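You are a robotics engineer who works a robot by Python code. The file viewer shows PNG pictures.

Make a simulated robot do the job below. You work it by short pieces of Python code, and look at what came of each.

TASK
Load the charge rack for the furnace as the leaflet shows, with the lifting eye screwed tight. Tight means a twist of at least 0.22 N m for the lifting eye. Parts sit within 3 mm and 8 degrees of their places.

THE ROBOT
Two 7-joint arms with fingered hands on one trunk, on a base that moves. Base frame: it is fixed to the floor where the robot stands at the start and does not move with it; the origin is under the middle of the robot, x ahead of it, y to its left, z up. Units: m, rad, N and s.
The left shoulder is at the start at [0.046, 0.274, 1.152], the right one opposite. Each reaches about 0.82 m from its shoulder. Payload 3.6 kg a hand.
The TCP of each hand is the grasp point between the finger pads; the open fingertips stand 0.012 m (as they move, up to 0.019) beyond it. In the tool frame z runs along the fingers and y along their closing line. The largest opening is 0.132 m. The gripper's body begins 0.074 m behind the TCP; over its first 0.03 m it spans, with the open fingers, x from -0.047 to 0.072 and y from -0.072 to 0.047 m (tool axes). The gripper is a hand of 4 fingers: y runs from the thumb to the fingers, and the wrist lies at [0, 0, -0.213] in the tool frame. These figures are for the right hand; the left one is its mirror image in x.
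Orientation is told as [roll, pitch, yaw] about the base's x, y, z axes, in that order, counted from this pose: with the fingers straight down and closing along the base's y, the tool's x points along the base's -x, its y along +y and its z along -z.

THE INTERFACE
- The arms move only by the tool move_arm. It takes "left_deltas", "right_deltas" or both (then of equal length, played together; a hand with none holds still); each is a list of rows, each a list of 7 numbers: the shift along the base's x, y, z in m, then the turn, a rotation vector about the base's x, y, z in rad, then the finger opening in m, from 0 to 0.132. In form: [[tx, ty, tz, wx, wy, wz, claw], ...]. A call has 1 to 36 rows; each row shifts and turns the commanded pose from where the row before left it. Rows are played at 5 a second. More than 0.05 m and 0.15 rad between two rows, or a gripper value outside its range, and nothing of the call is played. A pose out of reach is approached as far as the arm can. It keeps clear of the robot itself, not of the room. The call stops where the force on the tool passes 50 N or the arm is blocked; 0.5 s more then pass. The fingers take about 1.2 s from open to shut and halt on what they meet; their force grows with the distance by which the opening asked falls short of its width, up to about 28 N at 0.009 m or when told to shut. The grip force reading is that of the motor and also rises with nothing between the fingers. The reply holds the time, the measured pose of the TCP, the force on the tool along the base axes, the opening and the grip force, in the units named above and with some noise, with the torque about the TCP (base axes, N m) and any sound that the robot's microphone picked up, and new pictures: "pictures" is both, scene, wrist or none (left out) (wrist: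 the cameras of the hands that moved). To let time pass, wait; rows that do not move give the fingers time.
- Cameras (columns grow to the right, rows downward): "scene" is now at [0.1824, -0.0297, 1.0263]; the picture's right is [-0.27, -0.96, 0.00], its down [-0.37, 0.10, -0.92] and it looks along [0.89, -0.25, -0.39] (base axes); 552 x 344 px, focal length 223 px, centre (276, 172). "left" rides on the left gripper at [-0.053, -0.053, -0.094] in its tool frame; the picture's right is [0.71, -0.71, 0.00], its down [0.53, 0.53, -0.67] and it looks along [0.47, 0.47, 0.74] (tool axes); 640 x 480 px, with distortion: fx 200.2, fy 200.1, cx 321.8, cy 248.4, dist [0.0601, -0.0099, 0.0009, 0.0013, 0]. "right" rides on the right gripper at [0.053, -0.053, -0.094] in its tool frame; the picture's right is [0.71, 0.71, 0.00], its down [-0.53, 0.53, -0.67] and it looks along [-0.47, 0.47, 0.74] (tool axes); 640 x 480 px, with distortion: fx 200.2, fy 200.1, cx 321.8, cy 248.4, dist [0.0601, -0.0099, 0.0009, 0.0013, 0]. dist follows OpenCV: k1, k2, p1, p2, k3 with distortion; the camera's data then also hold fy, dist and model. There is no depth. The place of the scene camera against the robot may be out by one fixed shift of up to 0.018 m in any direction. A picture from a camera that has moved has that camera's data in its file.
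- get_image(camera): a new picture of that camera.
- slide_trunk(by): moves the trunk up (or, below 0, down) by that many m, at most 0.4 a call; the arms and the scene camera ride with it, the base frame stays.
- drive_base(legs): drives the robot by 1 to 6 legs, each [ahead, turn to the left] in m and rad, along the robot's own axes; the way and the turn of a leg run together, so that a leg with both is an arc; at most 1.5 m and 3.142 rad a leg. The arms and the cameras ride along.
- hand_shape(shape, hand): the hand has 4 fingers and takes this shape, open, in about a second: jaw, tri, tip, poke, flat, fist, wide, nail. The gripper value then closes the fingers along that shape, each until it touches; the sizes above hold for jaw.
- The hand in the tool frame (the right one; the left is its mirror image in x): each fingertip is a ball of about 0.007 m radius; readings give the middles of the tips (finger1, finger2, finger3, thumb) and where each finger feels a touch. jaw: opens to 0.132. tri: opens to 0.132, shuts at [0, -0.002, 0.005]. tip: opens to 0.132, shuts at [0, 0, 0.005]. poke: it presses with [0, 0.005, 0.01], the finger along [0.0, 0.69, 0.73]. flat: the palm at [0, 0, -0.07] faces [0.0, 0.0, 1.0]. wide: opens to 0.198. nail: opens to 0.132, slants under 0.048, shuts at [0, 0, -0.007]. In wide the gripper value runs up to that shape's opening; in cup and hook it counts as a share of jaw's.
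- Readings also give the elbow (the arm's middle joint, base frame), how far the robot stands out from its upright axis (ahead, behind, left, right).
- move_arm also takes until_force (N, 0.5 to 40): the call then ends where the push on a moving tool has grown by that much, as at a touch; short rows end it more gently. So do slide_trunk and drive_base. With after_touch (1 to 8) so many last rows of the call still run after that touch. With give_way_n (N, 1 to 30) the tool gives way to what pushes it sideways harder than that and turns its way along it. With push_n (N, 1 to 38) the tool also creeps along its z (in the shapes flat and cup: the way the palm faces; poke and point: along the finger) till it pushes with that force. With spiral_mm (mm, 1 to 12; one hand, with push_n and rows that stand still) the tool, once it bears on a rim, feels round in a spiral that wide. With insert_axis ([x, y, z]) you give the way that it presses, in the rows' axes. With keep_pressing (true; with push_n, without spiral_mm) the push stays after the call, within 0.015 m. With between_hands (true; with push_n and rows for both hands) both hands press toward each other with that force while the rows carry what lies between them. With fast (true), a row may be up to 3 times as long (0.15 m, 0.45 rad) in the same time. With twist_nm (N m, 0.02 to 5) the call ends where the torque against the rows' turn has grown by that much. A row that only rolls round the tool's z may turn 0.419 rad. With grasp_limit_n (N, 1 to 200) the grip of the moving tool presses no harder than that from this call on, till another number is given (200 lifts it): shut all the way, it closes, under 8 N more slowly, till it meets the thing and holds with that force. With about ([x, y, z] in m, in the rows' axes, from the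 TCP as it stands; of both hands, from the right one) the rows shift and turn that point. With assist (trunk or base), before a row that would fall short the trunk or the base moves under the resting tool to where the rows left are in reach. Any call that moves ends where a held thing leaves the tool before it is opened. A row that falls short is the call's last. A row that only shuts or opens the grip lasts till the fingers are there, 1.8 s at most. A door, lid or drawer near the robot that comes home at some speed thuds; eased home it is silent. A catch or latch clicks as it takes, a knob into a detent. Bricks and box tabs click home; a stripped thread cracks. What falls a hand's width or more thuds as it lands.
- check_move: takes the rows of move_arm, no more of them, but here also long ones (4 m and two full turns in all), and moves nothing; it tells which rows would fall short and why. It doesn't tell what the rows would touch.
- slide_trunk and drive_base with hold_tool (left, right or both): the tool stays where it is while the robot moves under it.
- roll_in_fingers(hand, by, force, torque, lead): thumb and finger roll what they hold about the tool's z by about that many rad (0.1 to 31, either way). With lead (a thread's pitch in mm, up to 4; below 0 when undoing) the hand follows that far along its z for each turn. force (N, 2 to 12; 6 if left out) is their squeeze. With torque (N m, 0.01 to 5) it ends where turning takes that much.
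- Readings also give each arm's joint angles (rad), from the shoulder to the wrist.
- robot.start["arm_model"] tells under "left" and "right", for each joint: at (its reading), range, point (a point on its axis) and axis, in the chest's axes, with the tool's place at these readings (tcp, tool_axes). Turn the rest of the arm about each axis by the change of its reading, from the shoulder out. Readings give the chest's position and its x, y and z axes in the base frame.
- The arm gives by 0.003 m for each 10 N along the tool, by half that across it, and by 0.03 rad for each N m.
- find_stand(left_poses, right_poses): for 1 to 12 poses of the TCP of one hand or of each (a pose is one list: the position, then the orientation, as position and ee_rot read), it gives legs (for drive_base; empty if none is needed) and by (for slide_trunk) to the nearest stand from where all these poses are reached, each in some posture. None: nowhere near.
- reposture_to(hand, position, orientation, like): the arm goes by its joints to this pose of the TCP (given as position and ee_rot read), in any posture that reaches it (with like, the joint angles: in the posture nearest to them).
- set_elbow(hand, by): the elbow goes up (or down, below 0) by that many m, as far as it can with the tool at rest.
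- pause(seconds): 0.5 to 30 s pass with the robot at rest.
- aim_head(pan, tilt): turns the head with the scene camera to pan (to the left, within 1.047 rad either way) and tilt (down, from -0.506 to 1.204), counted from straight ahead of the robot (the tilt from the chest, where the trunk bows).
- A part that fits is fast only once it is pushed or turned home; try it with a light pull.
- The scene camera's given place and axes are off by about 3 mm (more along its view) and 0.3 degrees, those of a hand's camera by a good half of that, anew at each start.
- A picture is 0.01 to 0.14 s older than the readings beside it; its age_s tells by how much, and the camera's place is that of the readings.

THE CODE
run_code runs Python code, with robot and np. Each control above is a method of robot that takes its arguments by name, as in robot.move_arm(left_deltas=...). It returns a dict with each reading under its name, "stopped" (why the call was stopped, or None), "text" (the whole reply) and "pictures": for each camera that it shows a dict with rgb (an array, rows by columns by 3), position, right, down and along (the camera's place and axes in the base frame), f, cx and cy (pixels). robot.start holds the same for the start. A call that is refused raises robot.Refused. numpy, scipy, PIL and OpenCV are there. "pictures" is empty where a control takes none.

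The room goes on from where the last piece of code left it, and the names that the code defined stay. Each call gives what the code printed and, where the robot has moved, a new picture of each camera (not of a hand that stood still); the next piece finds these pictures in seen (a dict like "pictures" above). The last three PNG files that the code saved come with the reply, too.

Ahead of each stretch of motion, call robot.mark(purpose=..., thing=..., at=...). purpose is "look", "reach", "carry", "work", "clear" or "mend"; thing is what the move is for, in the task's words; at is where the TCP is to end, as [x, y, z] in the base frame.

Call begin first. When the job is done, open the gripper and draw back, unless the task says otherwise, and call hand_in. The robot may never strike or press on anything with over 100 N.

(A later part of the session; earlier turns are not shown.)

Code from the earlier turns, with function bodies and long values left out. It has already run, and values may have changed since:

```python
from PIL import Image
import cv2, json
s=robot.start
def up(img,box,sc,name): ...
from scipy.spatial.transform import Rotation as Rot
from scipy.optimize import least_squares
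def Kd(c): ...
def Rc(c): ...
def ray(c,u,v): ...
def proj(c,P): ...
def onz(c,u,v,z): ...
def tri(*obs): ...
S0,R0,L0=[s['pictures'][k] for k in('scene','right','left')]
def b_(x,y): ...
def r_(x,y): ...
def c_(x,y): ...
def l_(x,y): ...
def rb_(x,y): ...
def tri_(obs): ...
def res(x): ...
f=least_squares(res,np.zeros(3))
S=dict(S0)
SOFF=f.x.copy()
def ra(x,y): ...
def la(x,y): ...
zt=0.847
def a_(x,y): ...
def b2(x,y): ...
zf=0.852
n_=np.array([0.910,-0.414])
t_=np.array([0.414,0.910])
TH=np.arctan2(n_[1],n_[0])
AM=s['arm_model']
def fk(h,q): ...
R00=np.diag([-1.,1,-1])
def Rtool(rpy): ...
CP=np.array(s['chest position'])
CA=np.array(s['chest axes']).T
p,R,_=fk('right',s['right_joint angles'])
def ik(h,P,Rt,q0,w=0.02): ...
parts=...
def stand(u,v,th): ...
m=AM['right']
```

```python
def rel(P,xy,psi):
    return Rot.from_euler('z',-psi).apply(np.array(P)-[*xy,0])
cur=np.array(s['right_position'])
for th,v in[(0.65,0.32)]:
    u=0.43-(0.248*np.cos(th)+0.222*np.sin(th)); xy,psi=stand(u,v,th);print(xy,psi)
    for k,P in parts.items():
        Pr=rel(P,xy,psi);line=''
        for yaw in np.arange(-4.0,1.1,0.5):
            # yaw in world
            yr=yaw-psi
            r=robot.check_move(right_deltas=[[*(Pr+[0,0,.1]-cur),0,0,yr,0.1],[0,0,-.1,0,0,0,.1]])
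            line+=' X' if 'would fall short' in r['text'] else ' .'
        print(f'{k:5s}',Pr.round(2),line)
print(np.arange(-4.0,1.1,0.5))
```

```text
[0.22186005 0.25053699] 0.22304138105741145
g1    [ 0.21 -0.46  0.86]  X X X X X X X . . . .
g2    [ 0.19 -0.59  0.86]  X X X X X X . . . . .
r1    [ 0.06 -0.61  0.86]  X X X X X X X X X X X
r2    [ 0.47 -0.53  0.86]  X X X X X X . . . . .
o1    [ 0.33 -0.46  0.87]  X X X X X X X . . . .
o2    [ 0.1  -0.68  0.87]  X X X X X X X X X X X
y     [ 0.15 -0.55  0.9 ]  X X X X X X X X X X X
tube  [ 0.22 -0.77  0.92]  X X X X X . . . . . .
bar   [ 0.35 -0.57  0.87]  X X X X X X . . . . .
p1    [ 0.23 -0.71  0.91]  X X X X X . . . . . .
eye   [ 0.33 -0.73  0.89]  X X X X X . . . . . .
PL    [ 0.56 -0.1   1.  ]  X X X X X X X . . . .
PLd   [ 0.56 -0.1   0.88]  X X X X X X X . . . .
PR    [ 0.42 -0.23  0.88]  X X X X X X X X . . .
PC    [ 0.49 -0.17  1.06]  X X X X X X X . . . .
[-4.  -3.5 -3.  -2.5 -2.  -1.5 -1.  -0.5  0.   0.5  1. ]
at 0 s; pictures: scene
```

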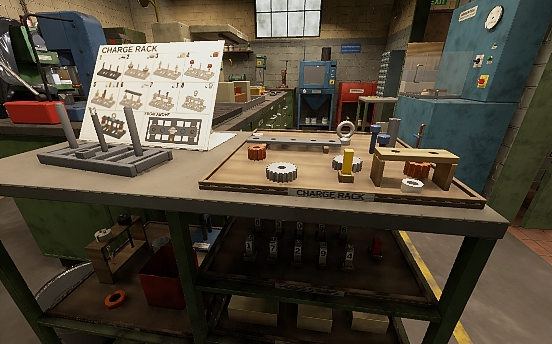

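```python
for k in('r1','o2','y'):
    Pr=rel(parts[k],xy,psi)
    print(k,robot.check_move(right_deltas=[[*(Pr+[0,0,.1]-cur),0,0,0.5,0.1],[0,0,-.1,0,0,0,.1]])['text'][:330])
q0=np.array(s['right_joint angles'])
for k,P in parts.items():
    Pr=rel(P,xy,psi)
    q,e1,e2=ik('right',CA.T@(Pr-CP),CA.T@Rtool([0,0,1.5]),np.array([1.3,1.2,-1,1.5,-1,1.6,1.5]))
    print(k,q.round(2),round(e1,4),round(e2,3),(CA@fk('right',q)[2][3]+CP).round(2))
```

```text
r1 right hand would fall short: row 1, 2 (row 1: joint 2 at its end (1 is at the shoulder); short by 0.17 m and 0.157 rad; another posture of the arm reaches the last pose; with assist the robot looks for a place from which the rows are in reach)
right fingertips at the last pose, as now bent (base frame): [[0.0, -0.64, 0.861], [0.
o2 right hand would fall short: row 1, 2 (row 1: joint 2 at its end (1 is at the shoulder); short by 0.135 m and 0.122 rad; another posture of the arm reaches the last pose; with assist the robot looks for a place from which the rows are in reach)
right fingertips at the last pose, as now bent (base frame): [[0.037, -0.713, 0.866],
y right hand would fall short: row 1, 2 (row 1: joint 2 at its end (1 is at the shoulder); short by 0.037 m and 0.035 rad; another posture of the arm reaches the last pose; with assist the robot looks for a place from which the rows are in reach)
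right fingertips at the last pose, as now bent (base frame): [[0.082, -0.582, 0.896],
g1 [ 0.93  2.13 -1.46  2.48 -1.66  0.92  0.68] 0.0 0.0 [ 0.01 -0.57  1.26]
g2 [ 1.02  2.26 -1.72  2.1  -1.36  0.84  0.02] 0.0 0.0 [-0.03 -0.55  1.27]
r1 [ 1.11  2.57 -2.03  2.17 -1.37  0.77 -0.31] 0.0001 0.0 [-0.11 -0.5   1.28]
r2 [ 1.05  1.42 -1.18  1.4  -1.48  1.35  0.27] 0.0 0.0 [ 0.19 -0.56  1.14]
o1 [ 0.94  1.81 -1.23  2.15 -1.53  1.14  0.66] 0.0 0.0 [ 0.09 -0.58  1.2 ]
o2 [ 1.26  2.42 -2.04  1.85 -1.23  0.9  -0.47] 0.0 0.0 [-0.09 -0.54  1.25]
y [ 1.13  2.48 -1.74  2.34 -1.42  0.94  0.08] 0.0 0.0 [-0.09 -0.52  1.28]
tube [ 0.97  2.03 -1.62  1.26 -0.95  1.15 -0.63] 0.0 0.0 [ 0.03 -0.58  1.23]
bar [ 0.9   1.81 -1.26  1.76 -1.37  1.13  0.22] 0.0 0.0 [ 0.09 -0.58  1.2 ]
p1 [ 1.06  2.12 -1.65  1.55 -1.08  1.08 -0.41] 0.0 0.0 [ 0.01 -0.57  1.25]
eye [ 0.81  1.79 -1.25  1.19 -1.14  1.22 -0.38] 0.0 0.0 [ 0.09 -0.58  1.19]
PL [ 1.69  0.54 -1.28  1.1  -1.45  1.64  0.98] 0.0 0.0 [ 0.36 -0.31  1.19]
PLd [ 1.51  0.49 -1.37  1.11 -1.56  1.46  0.99] 0.0 0.0 [ 0.36 -0.31  1.13]
PR [ 1.26  1.05 -1.22  1.96 -1.65  1.48  1.23] 0.0 0.0 [ 0.28 -0.48  1.12]
PC [ 1.67  0.85 -1.15  1.53 -1.38  1.77  1.14] 0.0 0.0 [ 0.33 -0.4   1.21]
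at 0 s; pictures: scene
```

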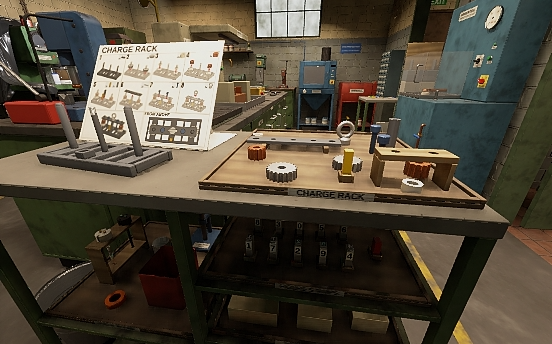

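```python
import time
def test(th,v,dz,yaw=1.0):
    u=0.43-(0.248*np.cos(th)+0.222*np.sin(th)); xy,psi=stand(u,v,th)
    bad=[]
    PCr=rel(parts['PC'],xy,psi)-[0,0,dz]
    for k,P in parts.items():
        Pr=rel(P,xy,psi)-[0,0,dz]
        top=Pr.copy();top[2]=max(Pr[2],1.0-dz)
        r=robot.check_move(right_deltas=[[*(PCr-cur),0,0,yaw,0.1],[*(top-PCr),0,0,0,0.1],[*(Pr-top),0,0,0,.1]])
        if 'would fall short' in r['text']: bad.append((k,r['text'].split('(')[1][:40]))
    return xy.round(3),round(psi,3),bad
t=time.time()
for th,v,dz in[(0.35,0.33,0),(0.45,0.33,0),(0.45,0.33,0.08),(0.55,0.32,0.1),(0.55,0.32,0.16),(0.65,0.3,0.16)]:
    print(th,v,dz,test(th,v,dz),round(time.time()-t))
```

```text
0.35 0.33 0 (array([0.247, 0.25 ]), np.float64(-0.077), [('PL', 'row 2: the arm would meet the other arm;'), ('PLd', 'row 2: the arm would meet the other arm;')]) 5
0.45 0.33 0 (array([0.237, 0.255]), np.float64(0.023), []) 10
0.45 0.33 0.08 (array([0.237, 0.255]), np.float64(0.023), []) 14
0.55 0.32 0.1 (array([0.226, 0.249]), np.float64(0.123), []) 18
0.55 0.32 0.16 (array([0.226, 0.249]), np.float64(0.123), []) 23
0.65 0.3 0.16 (array([0.214, 0.232]), np.float64(0.223), []) 27
at 0 s; pictures: scene
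```

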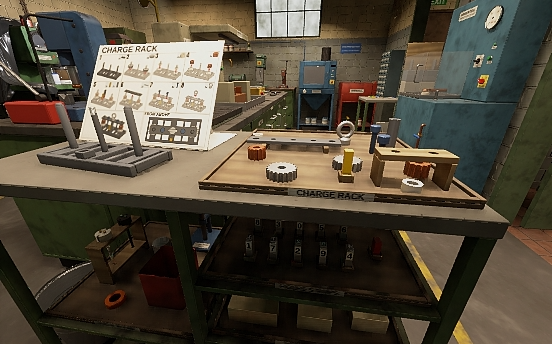

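```python
th,v=0.6,0.325
u=0.43-(0.248*np.cos(th)+0.222*np.sin(th)); xy,psi=stand(u,v,th)
print(xy,psi,test(th,v,0.1))
a=np.arctan2(xy[1],xy[0]);d=np.linalg.norm(xy)
e=Rot.from_euler('z',psi).apply(cur)+[*xy,0.1]
robot.mark(purpose='reach',thing='the charge rack and its parts',at=e.round(3).tolist())
r=robot.slide_trunk(by=0.1);print(r['text'])
MID={k:robot.get_image(camera=k)['pictures'][k] for k in('scene','right','left')}
r=robot.drive_base(legs=[[0,float(a)],[float(d),0],[0,float(psi-a)]]);print(r['text'])
```

```text
[0.22551919 0.25436402] 0.1730413810574114 (array([0.226, 0.254]), np.float64(0.173), [])
clock: 1.8
left_position: [0.4715, 0.1095, 1.3387]
left_ee_rot: [0.0, 0.001, 0.002]
left_wrist_force: [1.0, -0.1, -0.6]
left_torque: [0.03, 0.0, -0.02]
left_finger_gap: 0.1319
left_grasp_force: 0.0
left_shape: jaw
left_fingertips: [[-0.0728, 0.0, 0.0045], [0.0003, 0.073, 0.0046], [0.0726, -0.0004, 0.0048], [0.0006, -0.0728, 0.0047]]
left_joint angles: [2.075, 0.642, -1.206, 1.031, -1.164, 2.011, -0.606]
left_elbow: [0.3046, 0.3043, 1.4214]
right_position: [0.3538, -0.2256, 1.2944]
right_ee_rot: [0.0, 0.004, -0.001]
right_wrist_force: [0.8, -0.1, 0.8]
right_torque: [0.01, -0.01, 0.06]
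right_finger_gap: 0.1315
right_grasp_force: 0.1
right_shape: jaw
right_fingertips: [[0.0717, -0.0003, 0.0053], [0.0005, 0.0718, 0.0054], [-0.0721, -0.0002, 0.0045], [0.0002, -0.0726, 0.0049]]
right_joint angles: [1.847, 1.169, -0.984, 1.847, -0.981, 1.967, 2.834]
right_elbow: [0.2522, -0.467, 1.3842]
trunk travel left (down, up): [-0.5, 0.176]
robot x, y, heading: [-0.002, -0.0018, 0.002]
stands out: [0.552, 0.255, 0.373, 0.534]
chest position: [0.0043, -0.0002, 1.2219]
chest axes: [[0.9999, -0.0001, -0.0115], [0.0001, 1.0, 0.0], [0.0115, 0.0, 0.9999]]
head pan, tilt: [-0.276, 0.396]
clock: 8.7
left_position: [0.6701, 0.4606, 1.3411]
left_ee_rot: [-0.001, -0.001, 0.179]
left_wrist_force: [-0.3, 0.8, 0.4]
left_torque: [-0.04, -0.01, -0.04]
left_finger_gap: 0.1319
left_grasp_force: 0.0
left_shape: jaw
left_fingertips: [[-0.0728, 0.0, 0.0045], [0.0003, 0.073, 0.0046], [0.0726, -0.0004, 0.0048], [0.0006, -0.0728, 0.0047]]
left_joint angles: [2.077, 0.641, -1.206, 1.025, -1.166, 2.012, -0.609]
left_elbow: [0.4695, 0.6187, 1.4206]
right_position: [0.6133, 0.1093, 1.2964]
right_ee_rot: [-0.001, 0.002, 0.181]
right_wrist_force: [-0.2, 0.3, 0.2]
right_torque: [0.04, 0.01, -0.01]
right_finger_gap: 0.1315
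right_grasp_force: 0.2
right_shape: jaw
right_fingertips: [[0.0717, -0.0003, 0.0053], [0.0005, 0.0718, 0.0054], [-0.0721, -0.0002, 0.0045], [0.0002, -0.0726, 0.0049]]
right_joint angles: [1.848, 1.168, -0.984, 1.843, -0.981, 1.969, 2.833]
right_elbow: [0.5535, -0.1437, 1.3838]
trunk travel left (down, up): [-0.499, 0.176]
robot x, y, heading: [0.2242, 0.2718, 0.177]
stands out: [0.552, 0.25, 0.373, 0.533]
chest position: [0.2288, 0.2692, 1.2221]
chest axes: [[0.984, 0.1776, -0.0106], [-0.1776, 0.9841, 0.0], [0.0105, 0.0019, 0.9999]]
head pan, tilt: [-0.276, 0.396]
at 9 s; pictures: scene, right, left
```

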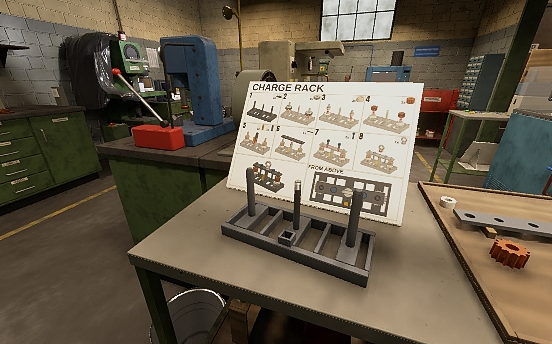

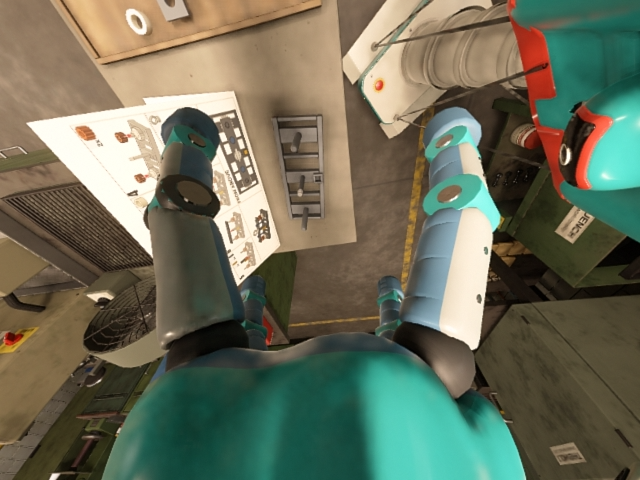

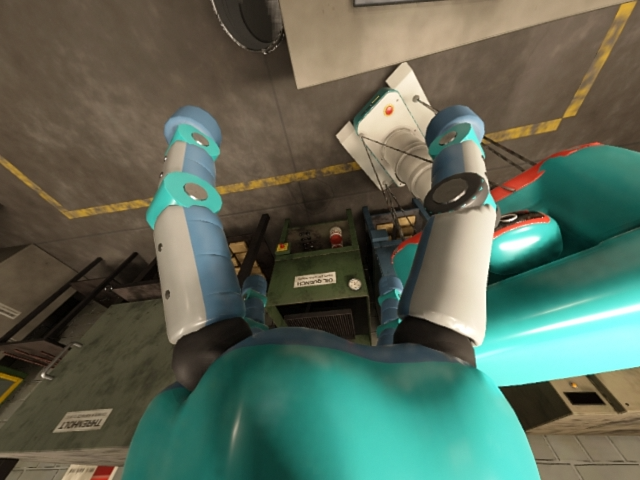

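```python
P1={k:v for k,v in seen.items()}
def avg(cam,n=6):
    ps=[robot.get_image(camera=cam)['pictures'][cam] for i in range(n)]
    c=dict(ps[0]);c['rgb']=np.mean([p['rgb'] for p in ps],0).round().astype(np.uint8)
    c['position']=np.mean([p['position'] for p in ps],0)
    for k in('right','down','along'): c[k]=np.mean([p[k] for p in ps],0)
    c['_sd']=np.std([p['position'] for p in ps],0)
    return c
S1=avg('scene');R1=avg('right');print(S1['_sd'],R1['_sd'])
up(S1['rgb'],(220,75,430,230),7,'a.png')
im=Image.fromarray(R1['rgb']).crop((20,80,300,290)).resize((1400,1050),Image.LANCZOS).rotate(-100,expand=True,resample=Image.BICUBIC);im.save('b.png')
up(S1['rgb'],(210,160,390,295),8,'c.png')
```

```text
[0.00000000e+00 0.00000000e+00 2.22044605e-16] [1.11022302e-16 0.00000000e+00 0.00000000e+00]
at 9 s; pictures: a.png, b.png, c.png
```

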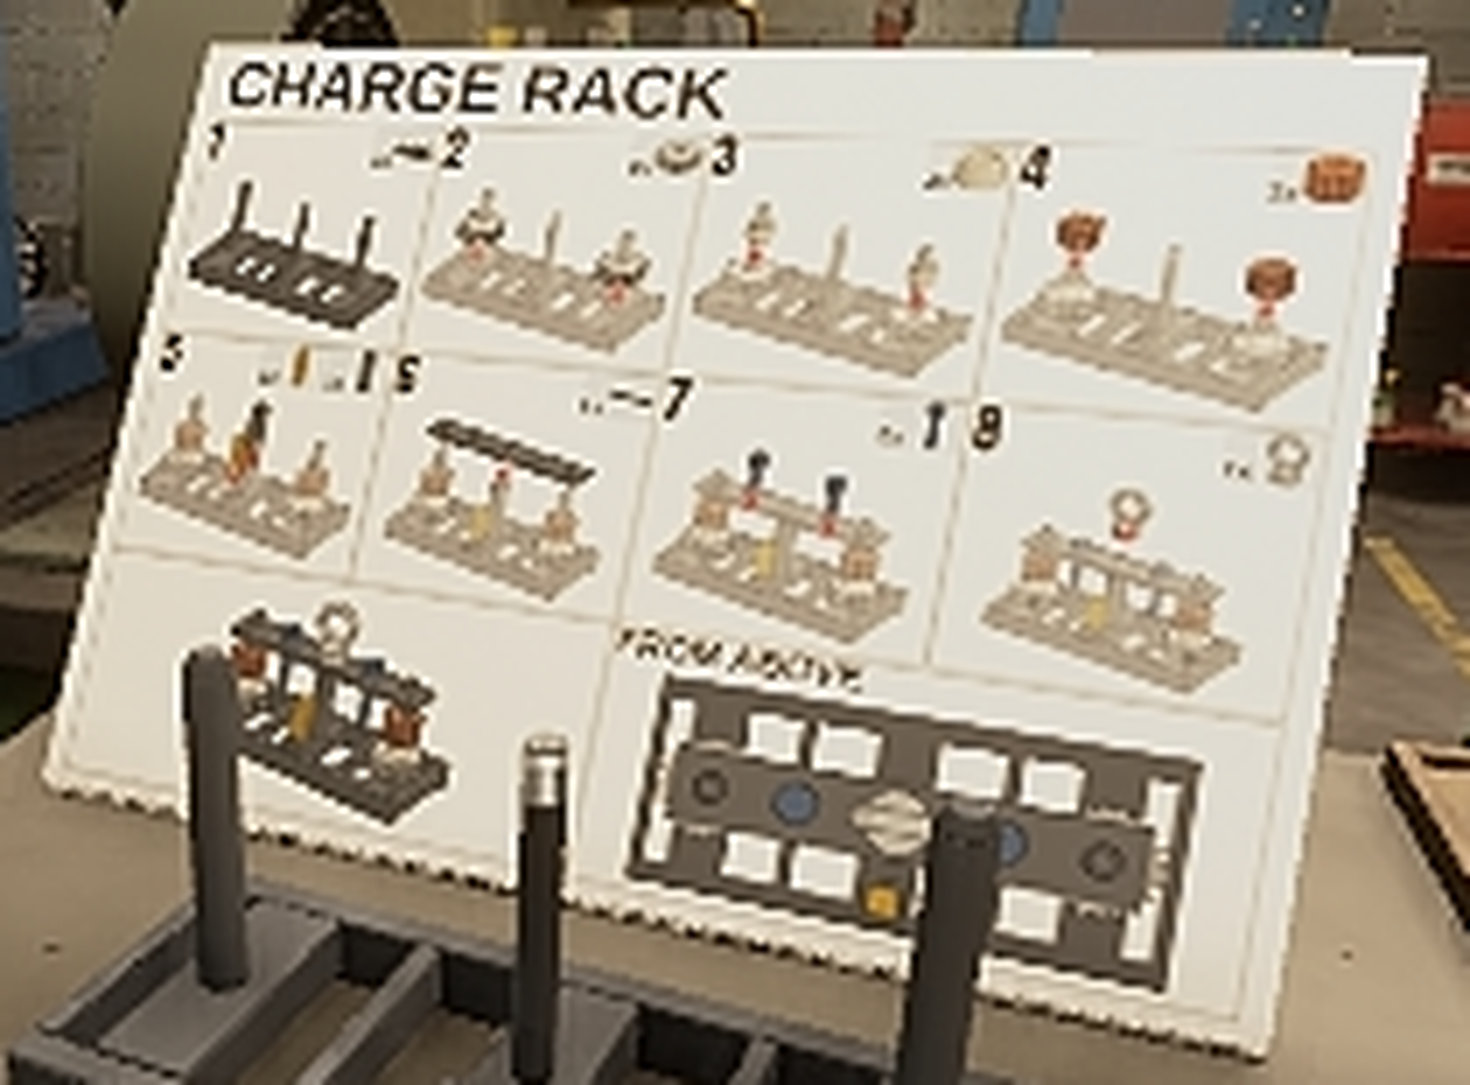

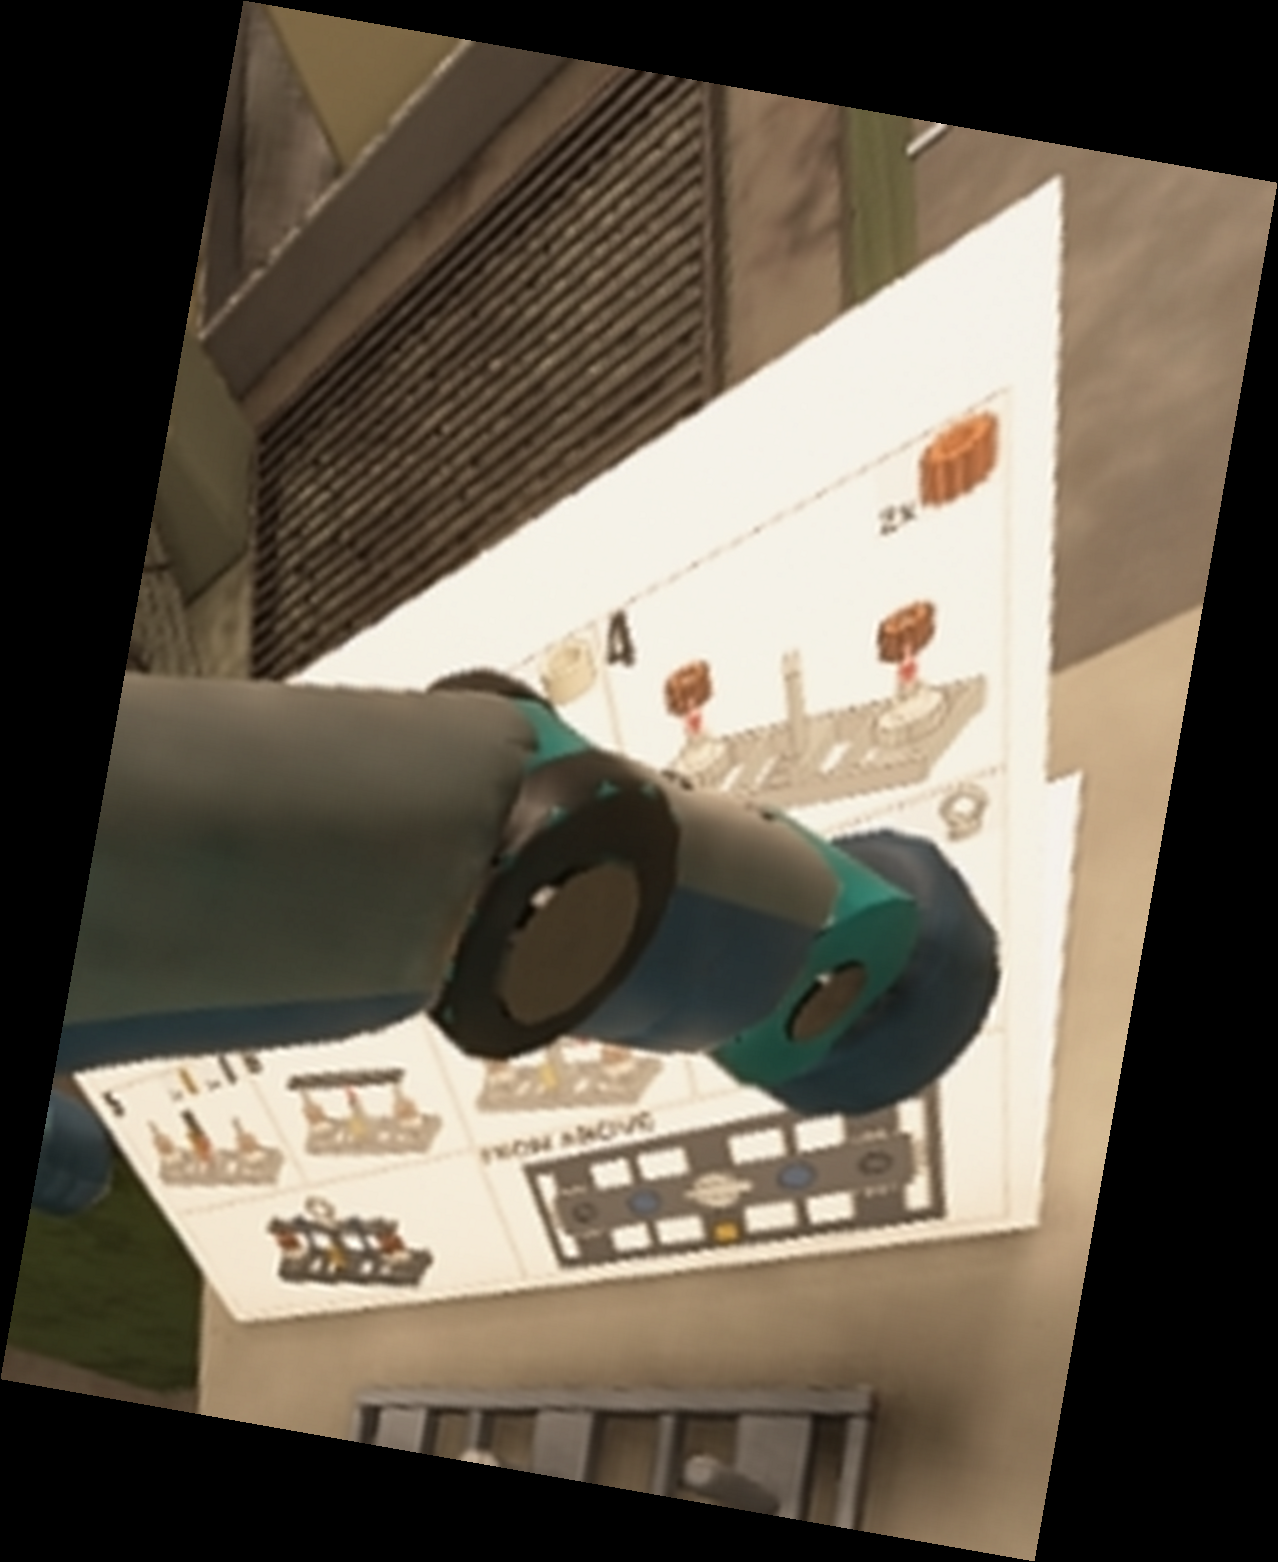

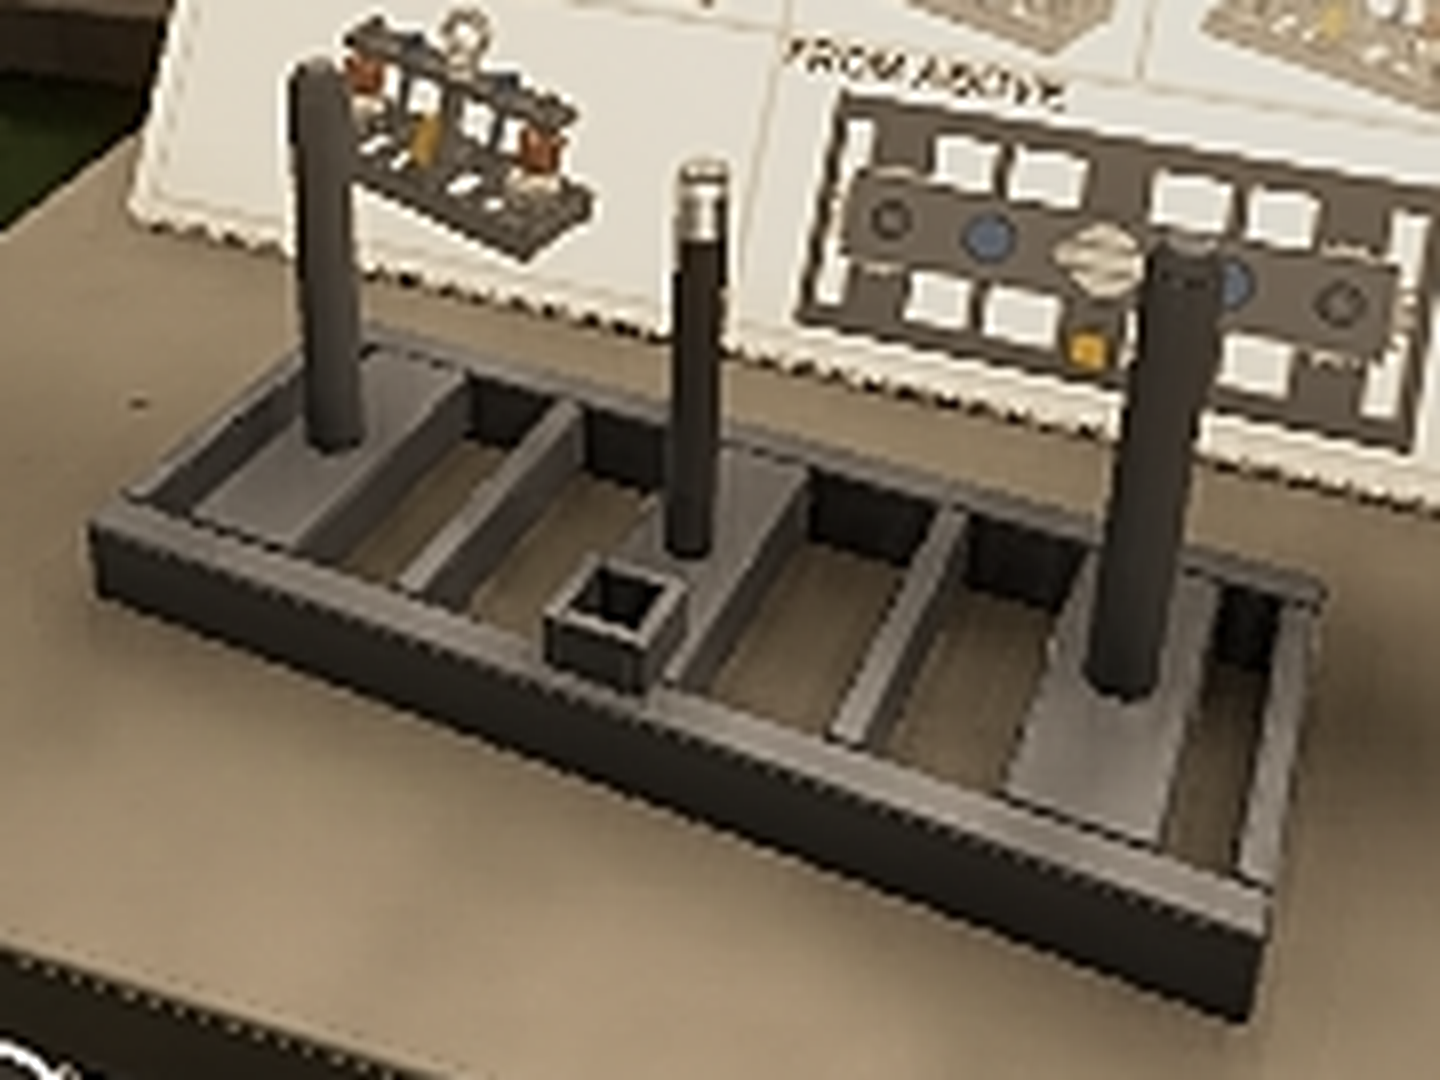

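```python
def crop(c,box,sc,name,pts=None,lines=None,grid=None):
    x0,y0,x1,y1=[int(round(b)) for b in box]
    im=Image.fromarray(c['rgb']).crop((x0,y0,x1,y1)).resize(((x1-x0)*sc,(y1-y0)*sc),Image.BICUBIC)
    a=np.array(im).copy()
    f=lambda p:((np.array(p)-[x0,y0]+.5)*sc-.5)
    if pts is not None:
        for p in proj(c,pts):
            cv2.drawMarker(a,tuple(int(round(t)) for t in f(p)),(255,0,255),cv2.MARKER_CROSS,12,1)
    if lines is not None:
        for L in lines:
            pp=np.round(f(proj(c,L))*16).astype(np.int32)
            cv2.polylines(a,[pp],False,(0,255,0),1,cv2.LINE_AA,4)
    if name: Image.fromarray(a).save(name)
    return a
def px(c,box,sc):
    return lambda x,y:(c,int(round(box[0]))+(x+.5)/sc-.5,int(round(box[1]))+(y+.5)/sc-.5)
crop(R1,(255,105,345,240),10,'a.png')
crop(R1,(60,0,330,70),6,'b.png')
crop(S1,(410,170,552,290),9,'c.png')
```

```text
at 9 s; pictures: a.png, b.png, c.png
```

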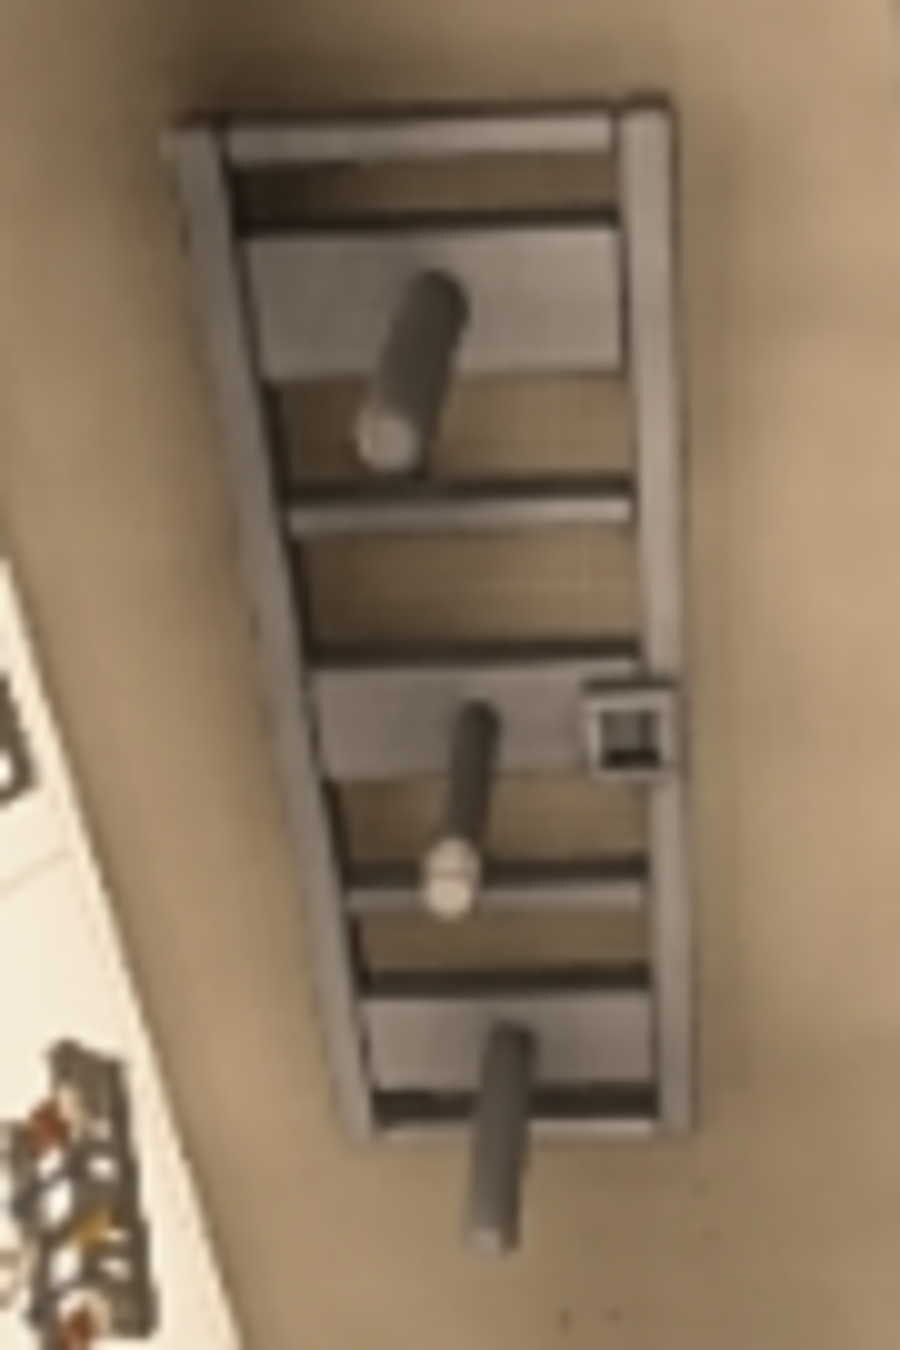

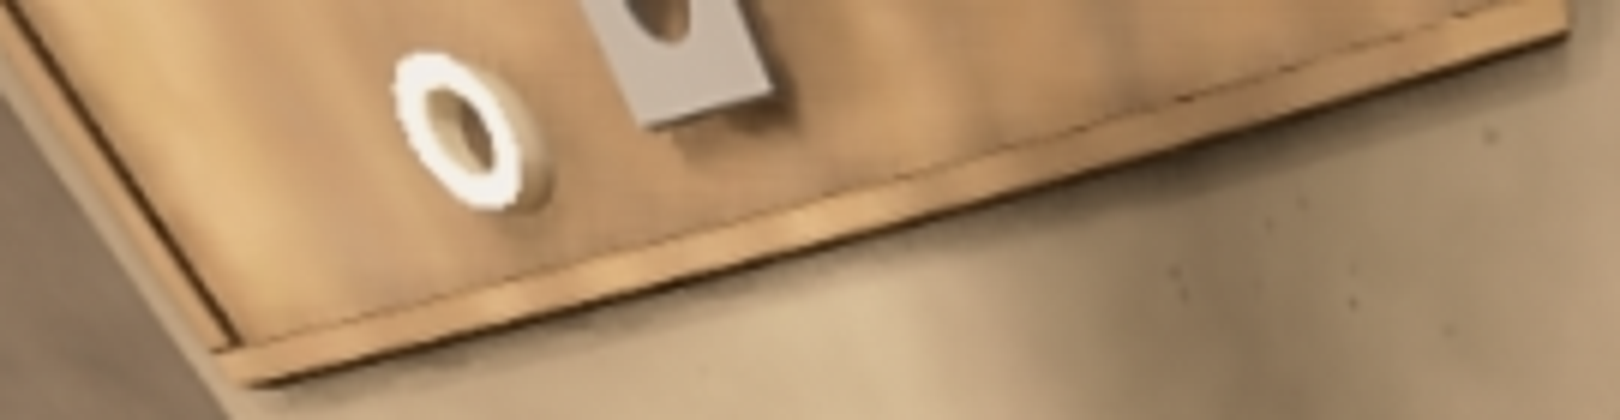

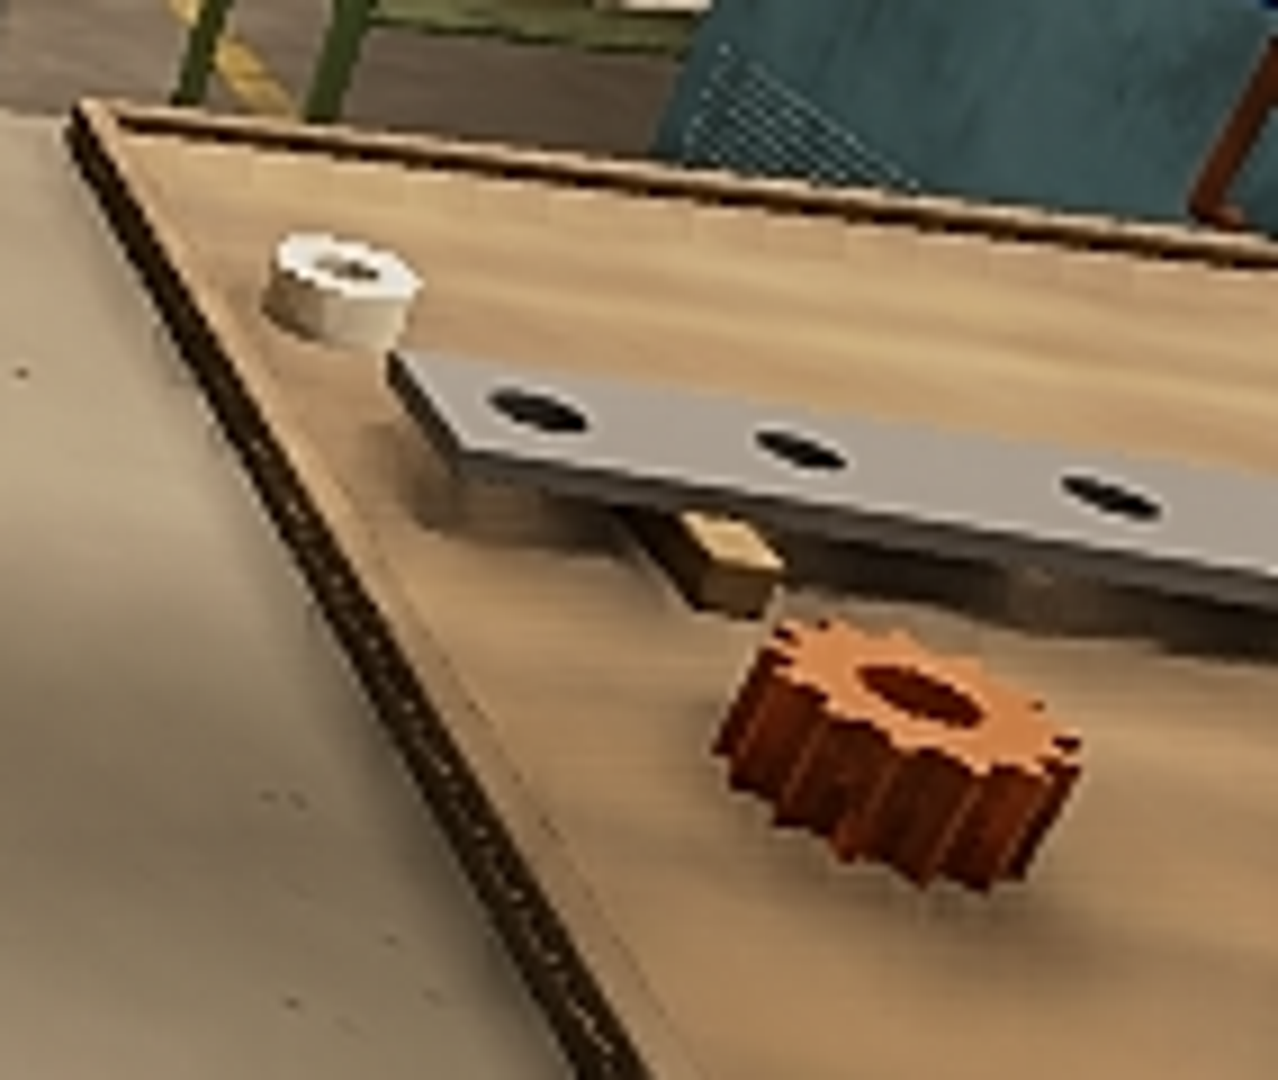

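```python
def sfix(c,head,off=None):
    c=dict(c);c['position']=c['position']+Rot.from_euler('z',head).apply(SOFF if off is None else off);return c
S1f=sfix(S1,0.177)
A=px(R1,(255,105),10);B=px(R1,(60,0),6);C=px(S1f,(410,170),9);D=px(S1f,(210,160),8)
def c2(x,y): return (S,20+x/7-.5,90+y/7-.5)
print('PR top',tri(A(388,440),D(1186,245)),tri(A(388,440),rb_(950,548)))
print('PC top',tri(A(449,893),D(703,165)),tri(A(449,893),rb_(1005,672)))
print('PL top',tri(A(493,1240),D(315,64)),tri(A(493,1240),l_(145,90)))
print('PR base',tri(A(434,303),D(1122,680)))
print('PC base',tri(A(479,722),D(689,548)))
print('PL base',tri(A(510,1045),D(334,436)),tri(A(510,1045),l_(490,140)))
print('socket',tri(A(630,737),D(614,597)),tri(A(630,737),l_(842,241)))
print('FR',tri(A(668,110),D(1262,930)),'FL',tri(A(692,1130),D(90,522)))
print('ring2',tri(B(459,131),C(346,267)),tri(B(459,131),r_(845,1057)))
print('bar corner',tri(B(645,126),C(393,352)),tri(B(772,92),C(463,450)))
print('o1',tri(C(920,695),r_(1008,975)))
print('tray',tri(B(1565,30),r_(1243,968)))
```

```text
PR top (array([0.6833, 0.1136, 0.9669]), [[-0.0, -0.5], [-0.6, -0.3]]) (array([0.6818, 0.1139, 0.9727]), [[0.4, 0.0], [-0.2, 0.0]])
PC top (array([0.7346, 0.1942, 0.9634]), [[-0.1, -0.5], [-0.6, -0.4]]) (array([0.7358, 0.196 , 0.9616]), [[0.0, 0.0], [-0.0, 0.0]])
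PL top (array([0.7845, 0.2742, 0.9691]), [[-0.1, -0.3], [-0.4, -0.2]]) (array([0.7811, 0.2713, 0.9763]), [[0.0, 0.0], [0.0, -0.1]])
PR base (array([0.6824, 0.1132, 0.8674]), [[0.0, -0.5], [-0.6, -0.3]])
PC base (array([0.7342, 0.194 , 0.8677]), [[-0.1, -0.5], [-0.6, -0.4]])
PL base (array([0.787 , 0.2747, 0.8682]), [[-0.1, -0.5], [-0.6, -0.4]]) (array([0.7917, 0.2806, 0.8585]), [[0.0, 0.0], [0.0, -0.1]])
socket (array([0.7005, 0.2158, 0.8817]), [[-0.0, -0.3], [-0.4, -0.3]]) (array([0.6998, 0.2161, 0.8857]), [[0.2, 0.2], [0.1, -0.6]])
FR (array([0.6179, 0.1144, 0.8684]), [[0.0, -0.2], [-0.2, -0.1]]) FL (array([0.7606, 0.3317, 0.8652]), [[-0.1, -0.4], [-0.6, -0.4]])
ring2 (array([ 0.8012, -0.1642,  0.8693]), [[-0.0, -0.1], [-0.1, -0.0]]) (array([ 0.7995, -0.1624,  0.8717]), [[0.7, 0.2], [-0.3, 0.1]])
bar corner (array([ 0.7557, -0.1345,  0.8748]), [[-0.0, -0.0], [-0.0, -0.0]]) (array([ 0.7211, -0.1193,  0.8736]), [[-0.0, -0.4], [-0.3, -0.1]])
o1 (array([ 0.6405, -0.1274,  0.8794]), [[-0.3, -0.5], [0.2, -0.3]])
tray (array([ 0.5359, -0.0079,  0.8606]), [[-0.4, -0.1], [0.3, -0.0]])
at 9 s; pictures: none, as the robot has not moved
```

```python
LAST={'r':r}
def pose(h='right'):
    r=LAST['r'];return np.array(r[h+'_position']),Rot.from_euler('xyz',r[h+'_ee_rot'])
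OPEN={'right':0.132,'left':0.132}
def YR(y): return y if isinstance(y,Rot) else Rot.from_euler('z',y)
def plan(wps,h='right',vmax=0.04,wmax=0.13,acc=0.014,blend=0.04,vend=None):
    # wps: (pos, yaw or Rot or None, opening or None)
    p0,r0=pose(h);P=[p0];Rs=[r0];O=[OPEN[h]]
    for p,y,o in wps:
        P.append(np.array(p,float));Rs.append(Rs[-1] if y is None else YR(y));O.append(O[-1] if o is None else o)
    n=len(P)-1
    L=[max(np.linalg.norm(P[i+1]-P[i]),(Rs[i+1]*Rs[i].inv()).magnitude()*vmax/wmax,1e-5) for i in range(n)]
    cs=np.r_[0,np.cumsum(L)]
    def lin(t):
        i=min(max(np.searchsorted(cs,t,'right')-1,0),n-1);a=(t-cs[i])/L[i]
        return P[i]+a*(P[i+1]-P[i]),Rot.from_rotvec((Rs[i+1]*Rs[i].inv()).as_rotvec()*a)*Rs[i],O[i]+a*(O[i+1]-O[i])
    def at(t):
        p,R,o=lin(t)
        for i in range(1,n):
            b=min(blend,L[i-1]/2,L[i]/2)
            if abs(t-cs[i])<b:
                a=(t-cs[i]+b)/(2*b);p=(1-a)**2*lin(cs[i]-b)[0]+2*a*(1-a)*P[i]+a*a*lin(cs[i]+b)[0]
        return p,R,o
    T=cs[-1]
    for N in range(1,200):
        v=np.array([min(vmax,acc*(k+1),acc*(N-k)) for k in range(N)])
        if v.sum()>=T-1e-9:break
    ts=np.cumsum(v)*T/v.sum()
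    rows=[];pp,RR=p0,r0
    for t in ts:
        p,R,o=at(min(t,T));rows.append([*(p-pp),*(R*RR.inv()).as_rotvec(),float(np.clip(o,0,0.132))]);pp,RR=p,R
    return [[float(x) for x in w] for w in rows]
def show(r,h='right'):
    print('t',r['clock'],'stop',r['stopped'],'| p',r[h+'_position'],'rot',r[h+'_ee_rot'],'F',r[h+'_wrist_force'],'T',r[h+'_torque'],'gap',r[h+'_finger_gap'],'gf',r[h+'_grasp_force'])
    print('   tips',r[h+'_fingertips'],'q',r[h+'_joint angles'])
    known=('stopped','text','clock','pictures','trunk travel left (down, up)','robot x, y, heading','stands out','chest position','chest axes','head pan, tilt')
    std=('position','ee_rot','wrist_force','torque','finger_gap','grasp_force','shape','fingertips','joint angles','elbow')
    for k,v in r.items():
        if k in known or any(k==a+'_'+b for a in('left','right') for b in std):continue
        print('  ',k,':',v)
def mv(rows,h='right',quiet=False,**kw):
    r=robot.move_arm(**{h+'_deltas':rows},**kw);LAST['r']=r;OPEN[h]=rows[-1][6]
    if not quiet: show(r,h)
    return r
def chk(rows,h='right'):
    t=robot.check_move(**{h+'_deltas':rows})['text'];ok='would fall short' not in t
    if not ok: print('CHECK',t[:400])
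    return ok
def go(wps,h='right',pk={},**kw):
    rows=plan(wps,h,**pk)
    assert len(rows)<=36,len(rows)
    assert chk(rows,h)
    return mv(rows,h,**kw)
YW=1.787
rows=plan([((0.56,-0.10,1.12),1.3,0.1),((0.530,-0.150,0.96),YW,0.085)])
print(len(rows),chk(rows));print(np.round(rows,3))
```

```text
15 True
[[-0.002 -0.008 -0.007  0.    -0.     0.045  0.131]
 [-0.004 -0.017 -0.014  0.    -0.     0.089  0.128]
 [-0.006 -0.024 -0.02   0.    -0.     0.128  0.125]
 [-0.006 -0.024 -0.02   0.    -0.     0.128  0.121]
 [-0.006 -0.024 -0.02   0.    -0.     0.128  0.117]
 [-0.006 -0.024 -0.02   0.    -0.     0.128  0.114]
 [-0.006 -0.024 -0.02   0.    -0.     0.128  0.11 ]
 [-0.006 -0.024 -0.02   0.    -0.     0.128  0.106]
 [-0.006 -0.024 -0.021  0.    -0.     0.128  0.103]
 [-0.006 -0.019 -0.027  0.    -0.     0.123  0.099]
 [-0.007 -0.013 -0.035  0.     0.     0.112  0.096]
 [-0.007 -0.012 -0.037  0.     0.     0.112  0.092]
 [-0.007 -0.012 -0.037  0.     0.     0.112  0.089]
 [-0.005 -0.008 -0.026  0.     0.     0.079  0.086]
 [-0.002 -0.004 -0.013  0.     0.     0.039  0.085]]
at 9 s; pictures: scene
```

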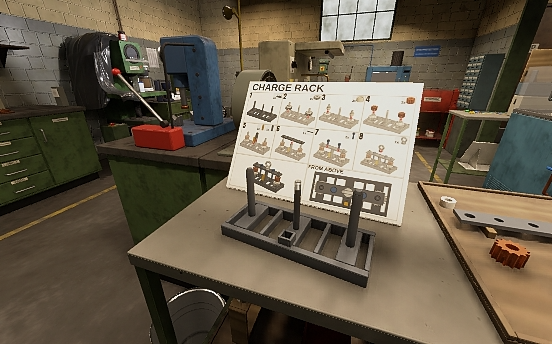

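```python
robot.mark(purpose='reach',thing='first gear',at=[0.530,-0.150,0.868])
r=go([((0.55,-0.11,1.08),1.3,0.1)])
R2=avg('right',4)
r=go([((0.530,-0.150,0.94),YW,0.085)])
R3=avg('right',4)
crop(R2,(0,0,640,360),2,'a.png');crop(R3,(0,0,640,360),2,'b.png')
```

```text
t 12.0 stop None | p [0.5491, -0.1096, 1.0803] rot [0.004, -0.003, 1.297] F [0.2, 0.0, 0.3] T [-0.03, -0.01, -0.02] gap 0.0991 gf 0.0
   tips [[0.0573, 0.0003, 0.0055], [0.0003, 0.0565, 0.0045], [-0.0566, 0.0003, 0.0053], [0.0001, -0.0563, 0.0051]] q [1.26, 2.108, -1.243, 2.428, -1.258, 1.351, 1.051]
   right joints allow a turn about the tool's z of : [1.92, -4.014]
t 13.7 stop None | p [0.53, -0.149, 0.9402] rot [-0.003, 0.001, 1.794] F [-0.6, 0.6, 0.6] T [-0.02, 0.01, 0.01] gap 0.0847 gf 0.0
   tips [[0.0492, 0.0004, 0.0053], [-0.0001, 0.0491, 0.0053], [-0.0498, -0.0006, 0.0059], [0.0005, -0.0489, 0.0055]] q [0.934, 2.025, -1.529, 2.4, -1.71, 0.909, 0.592]
   right joints allow a turn about the tool's z of : [2.269, -3.491]
at 14 s; pictures: scene, right, a.png, b.png
```

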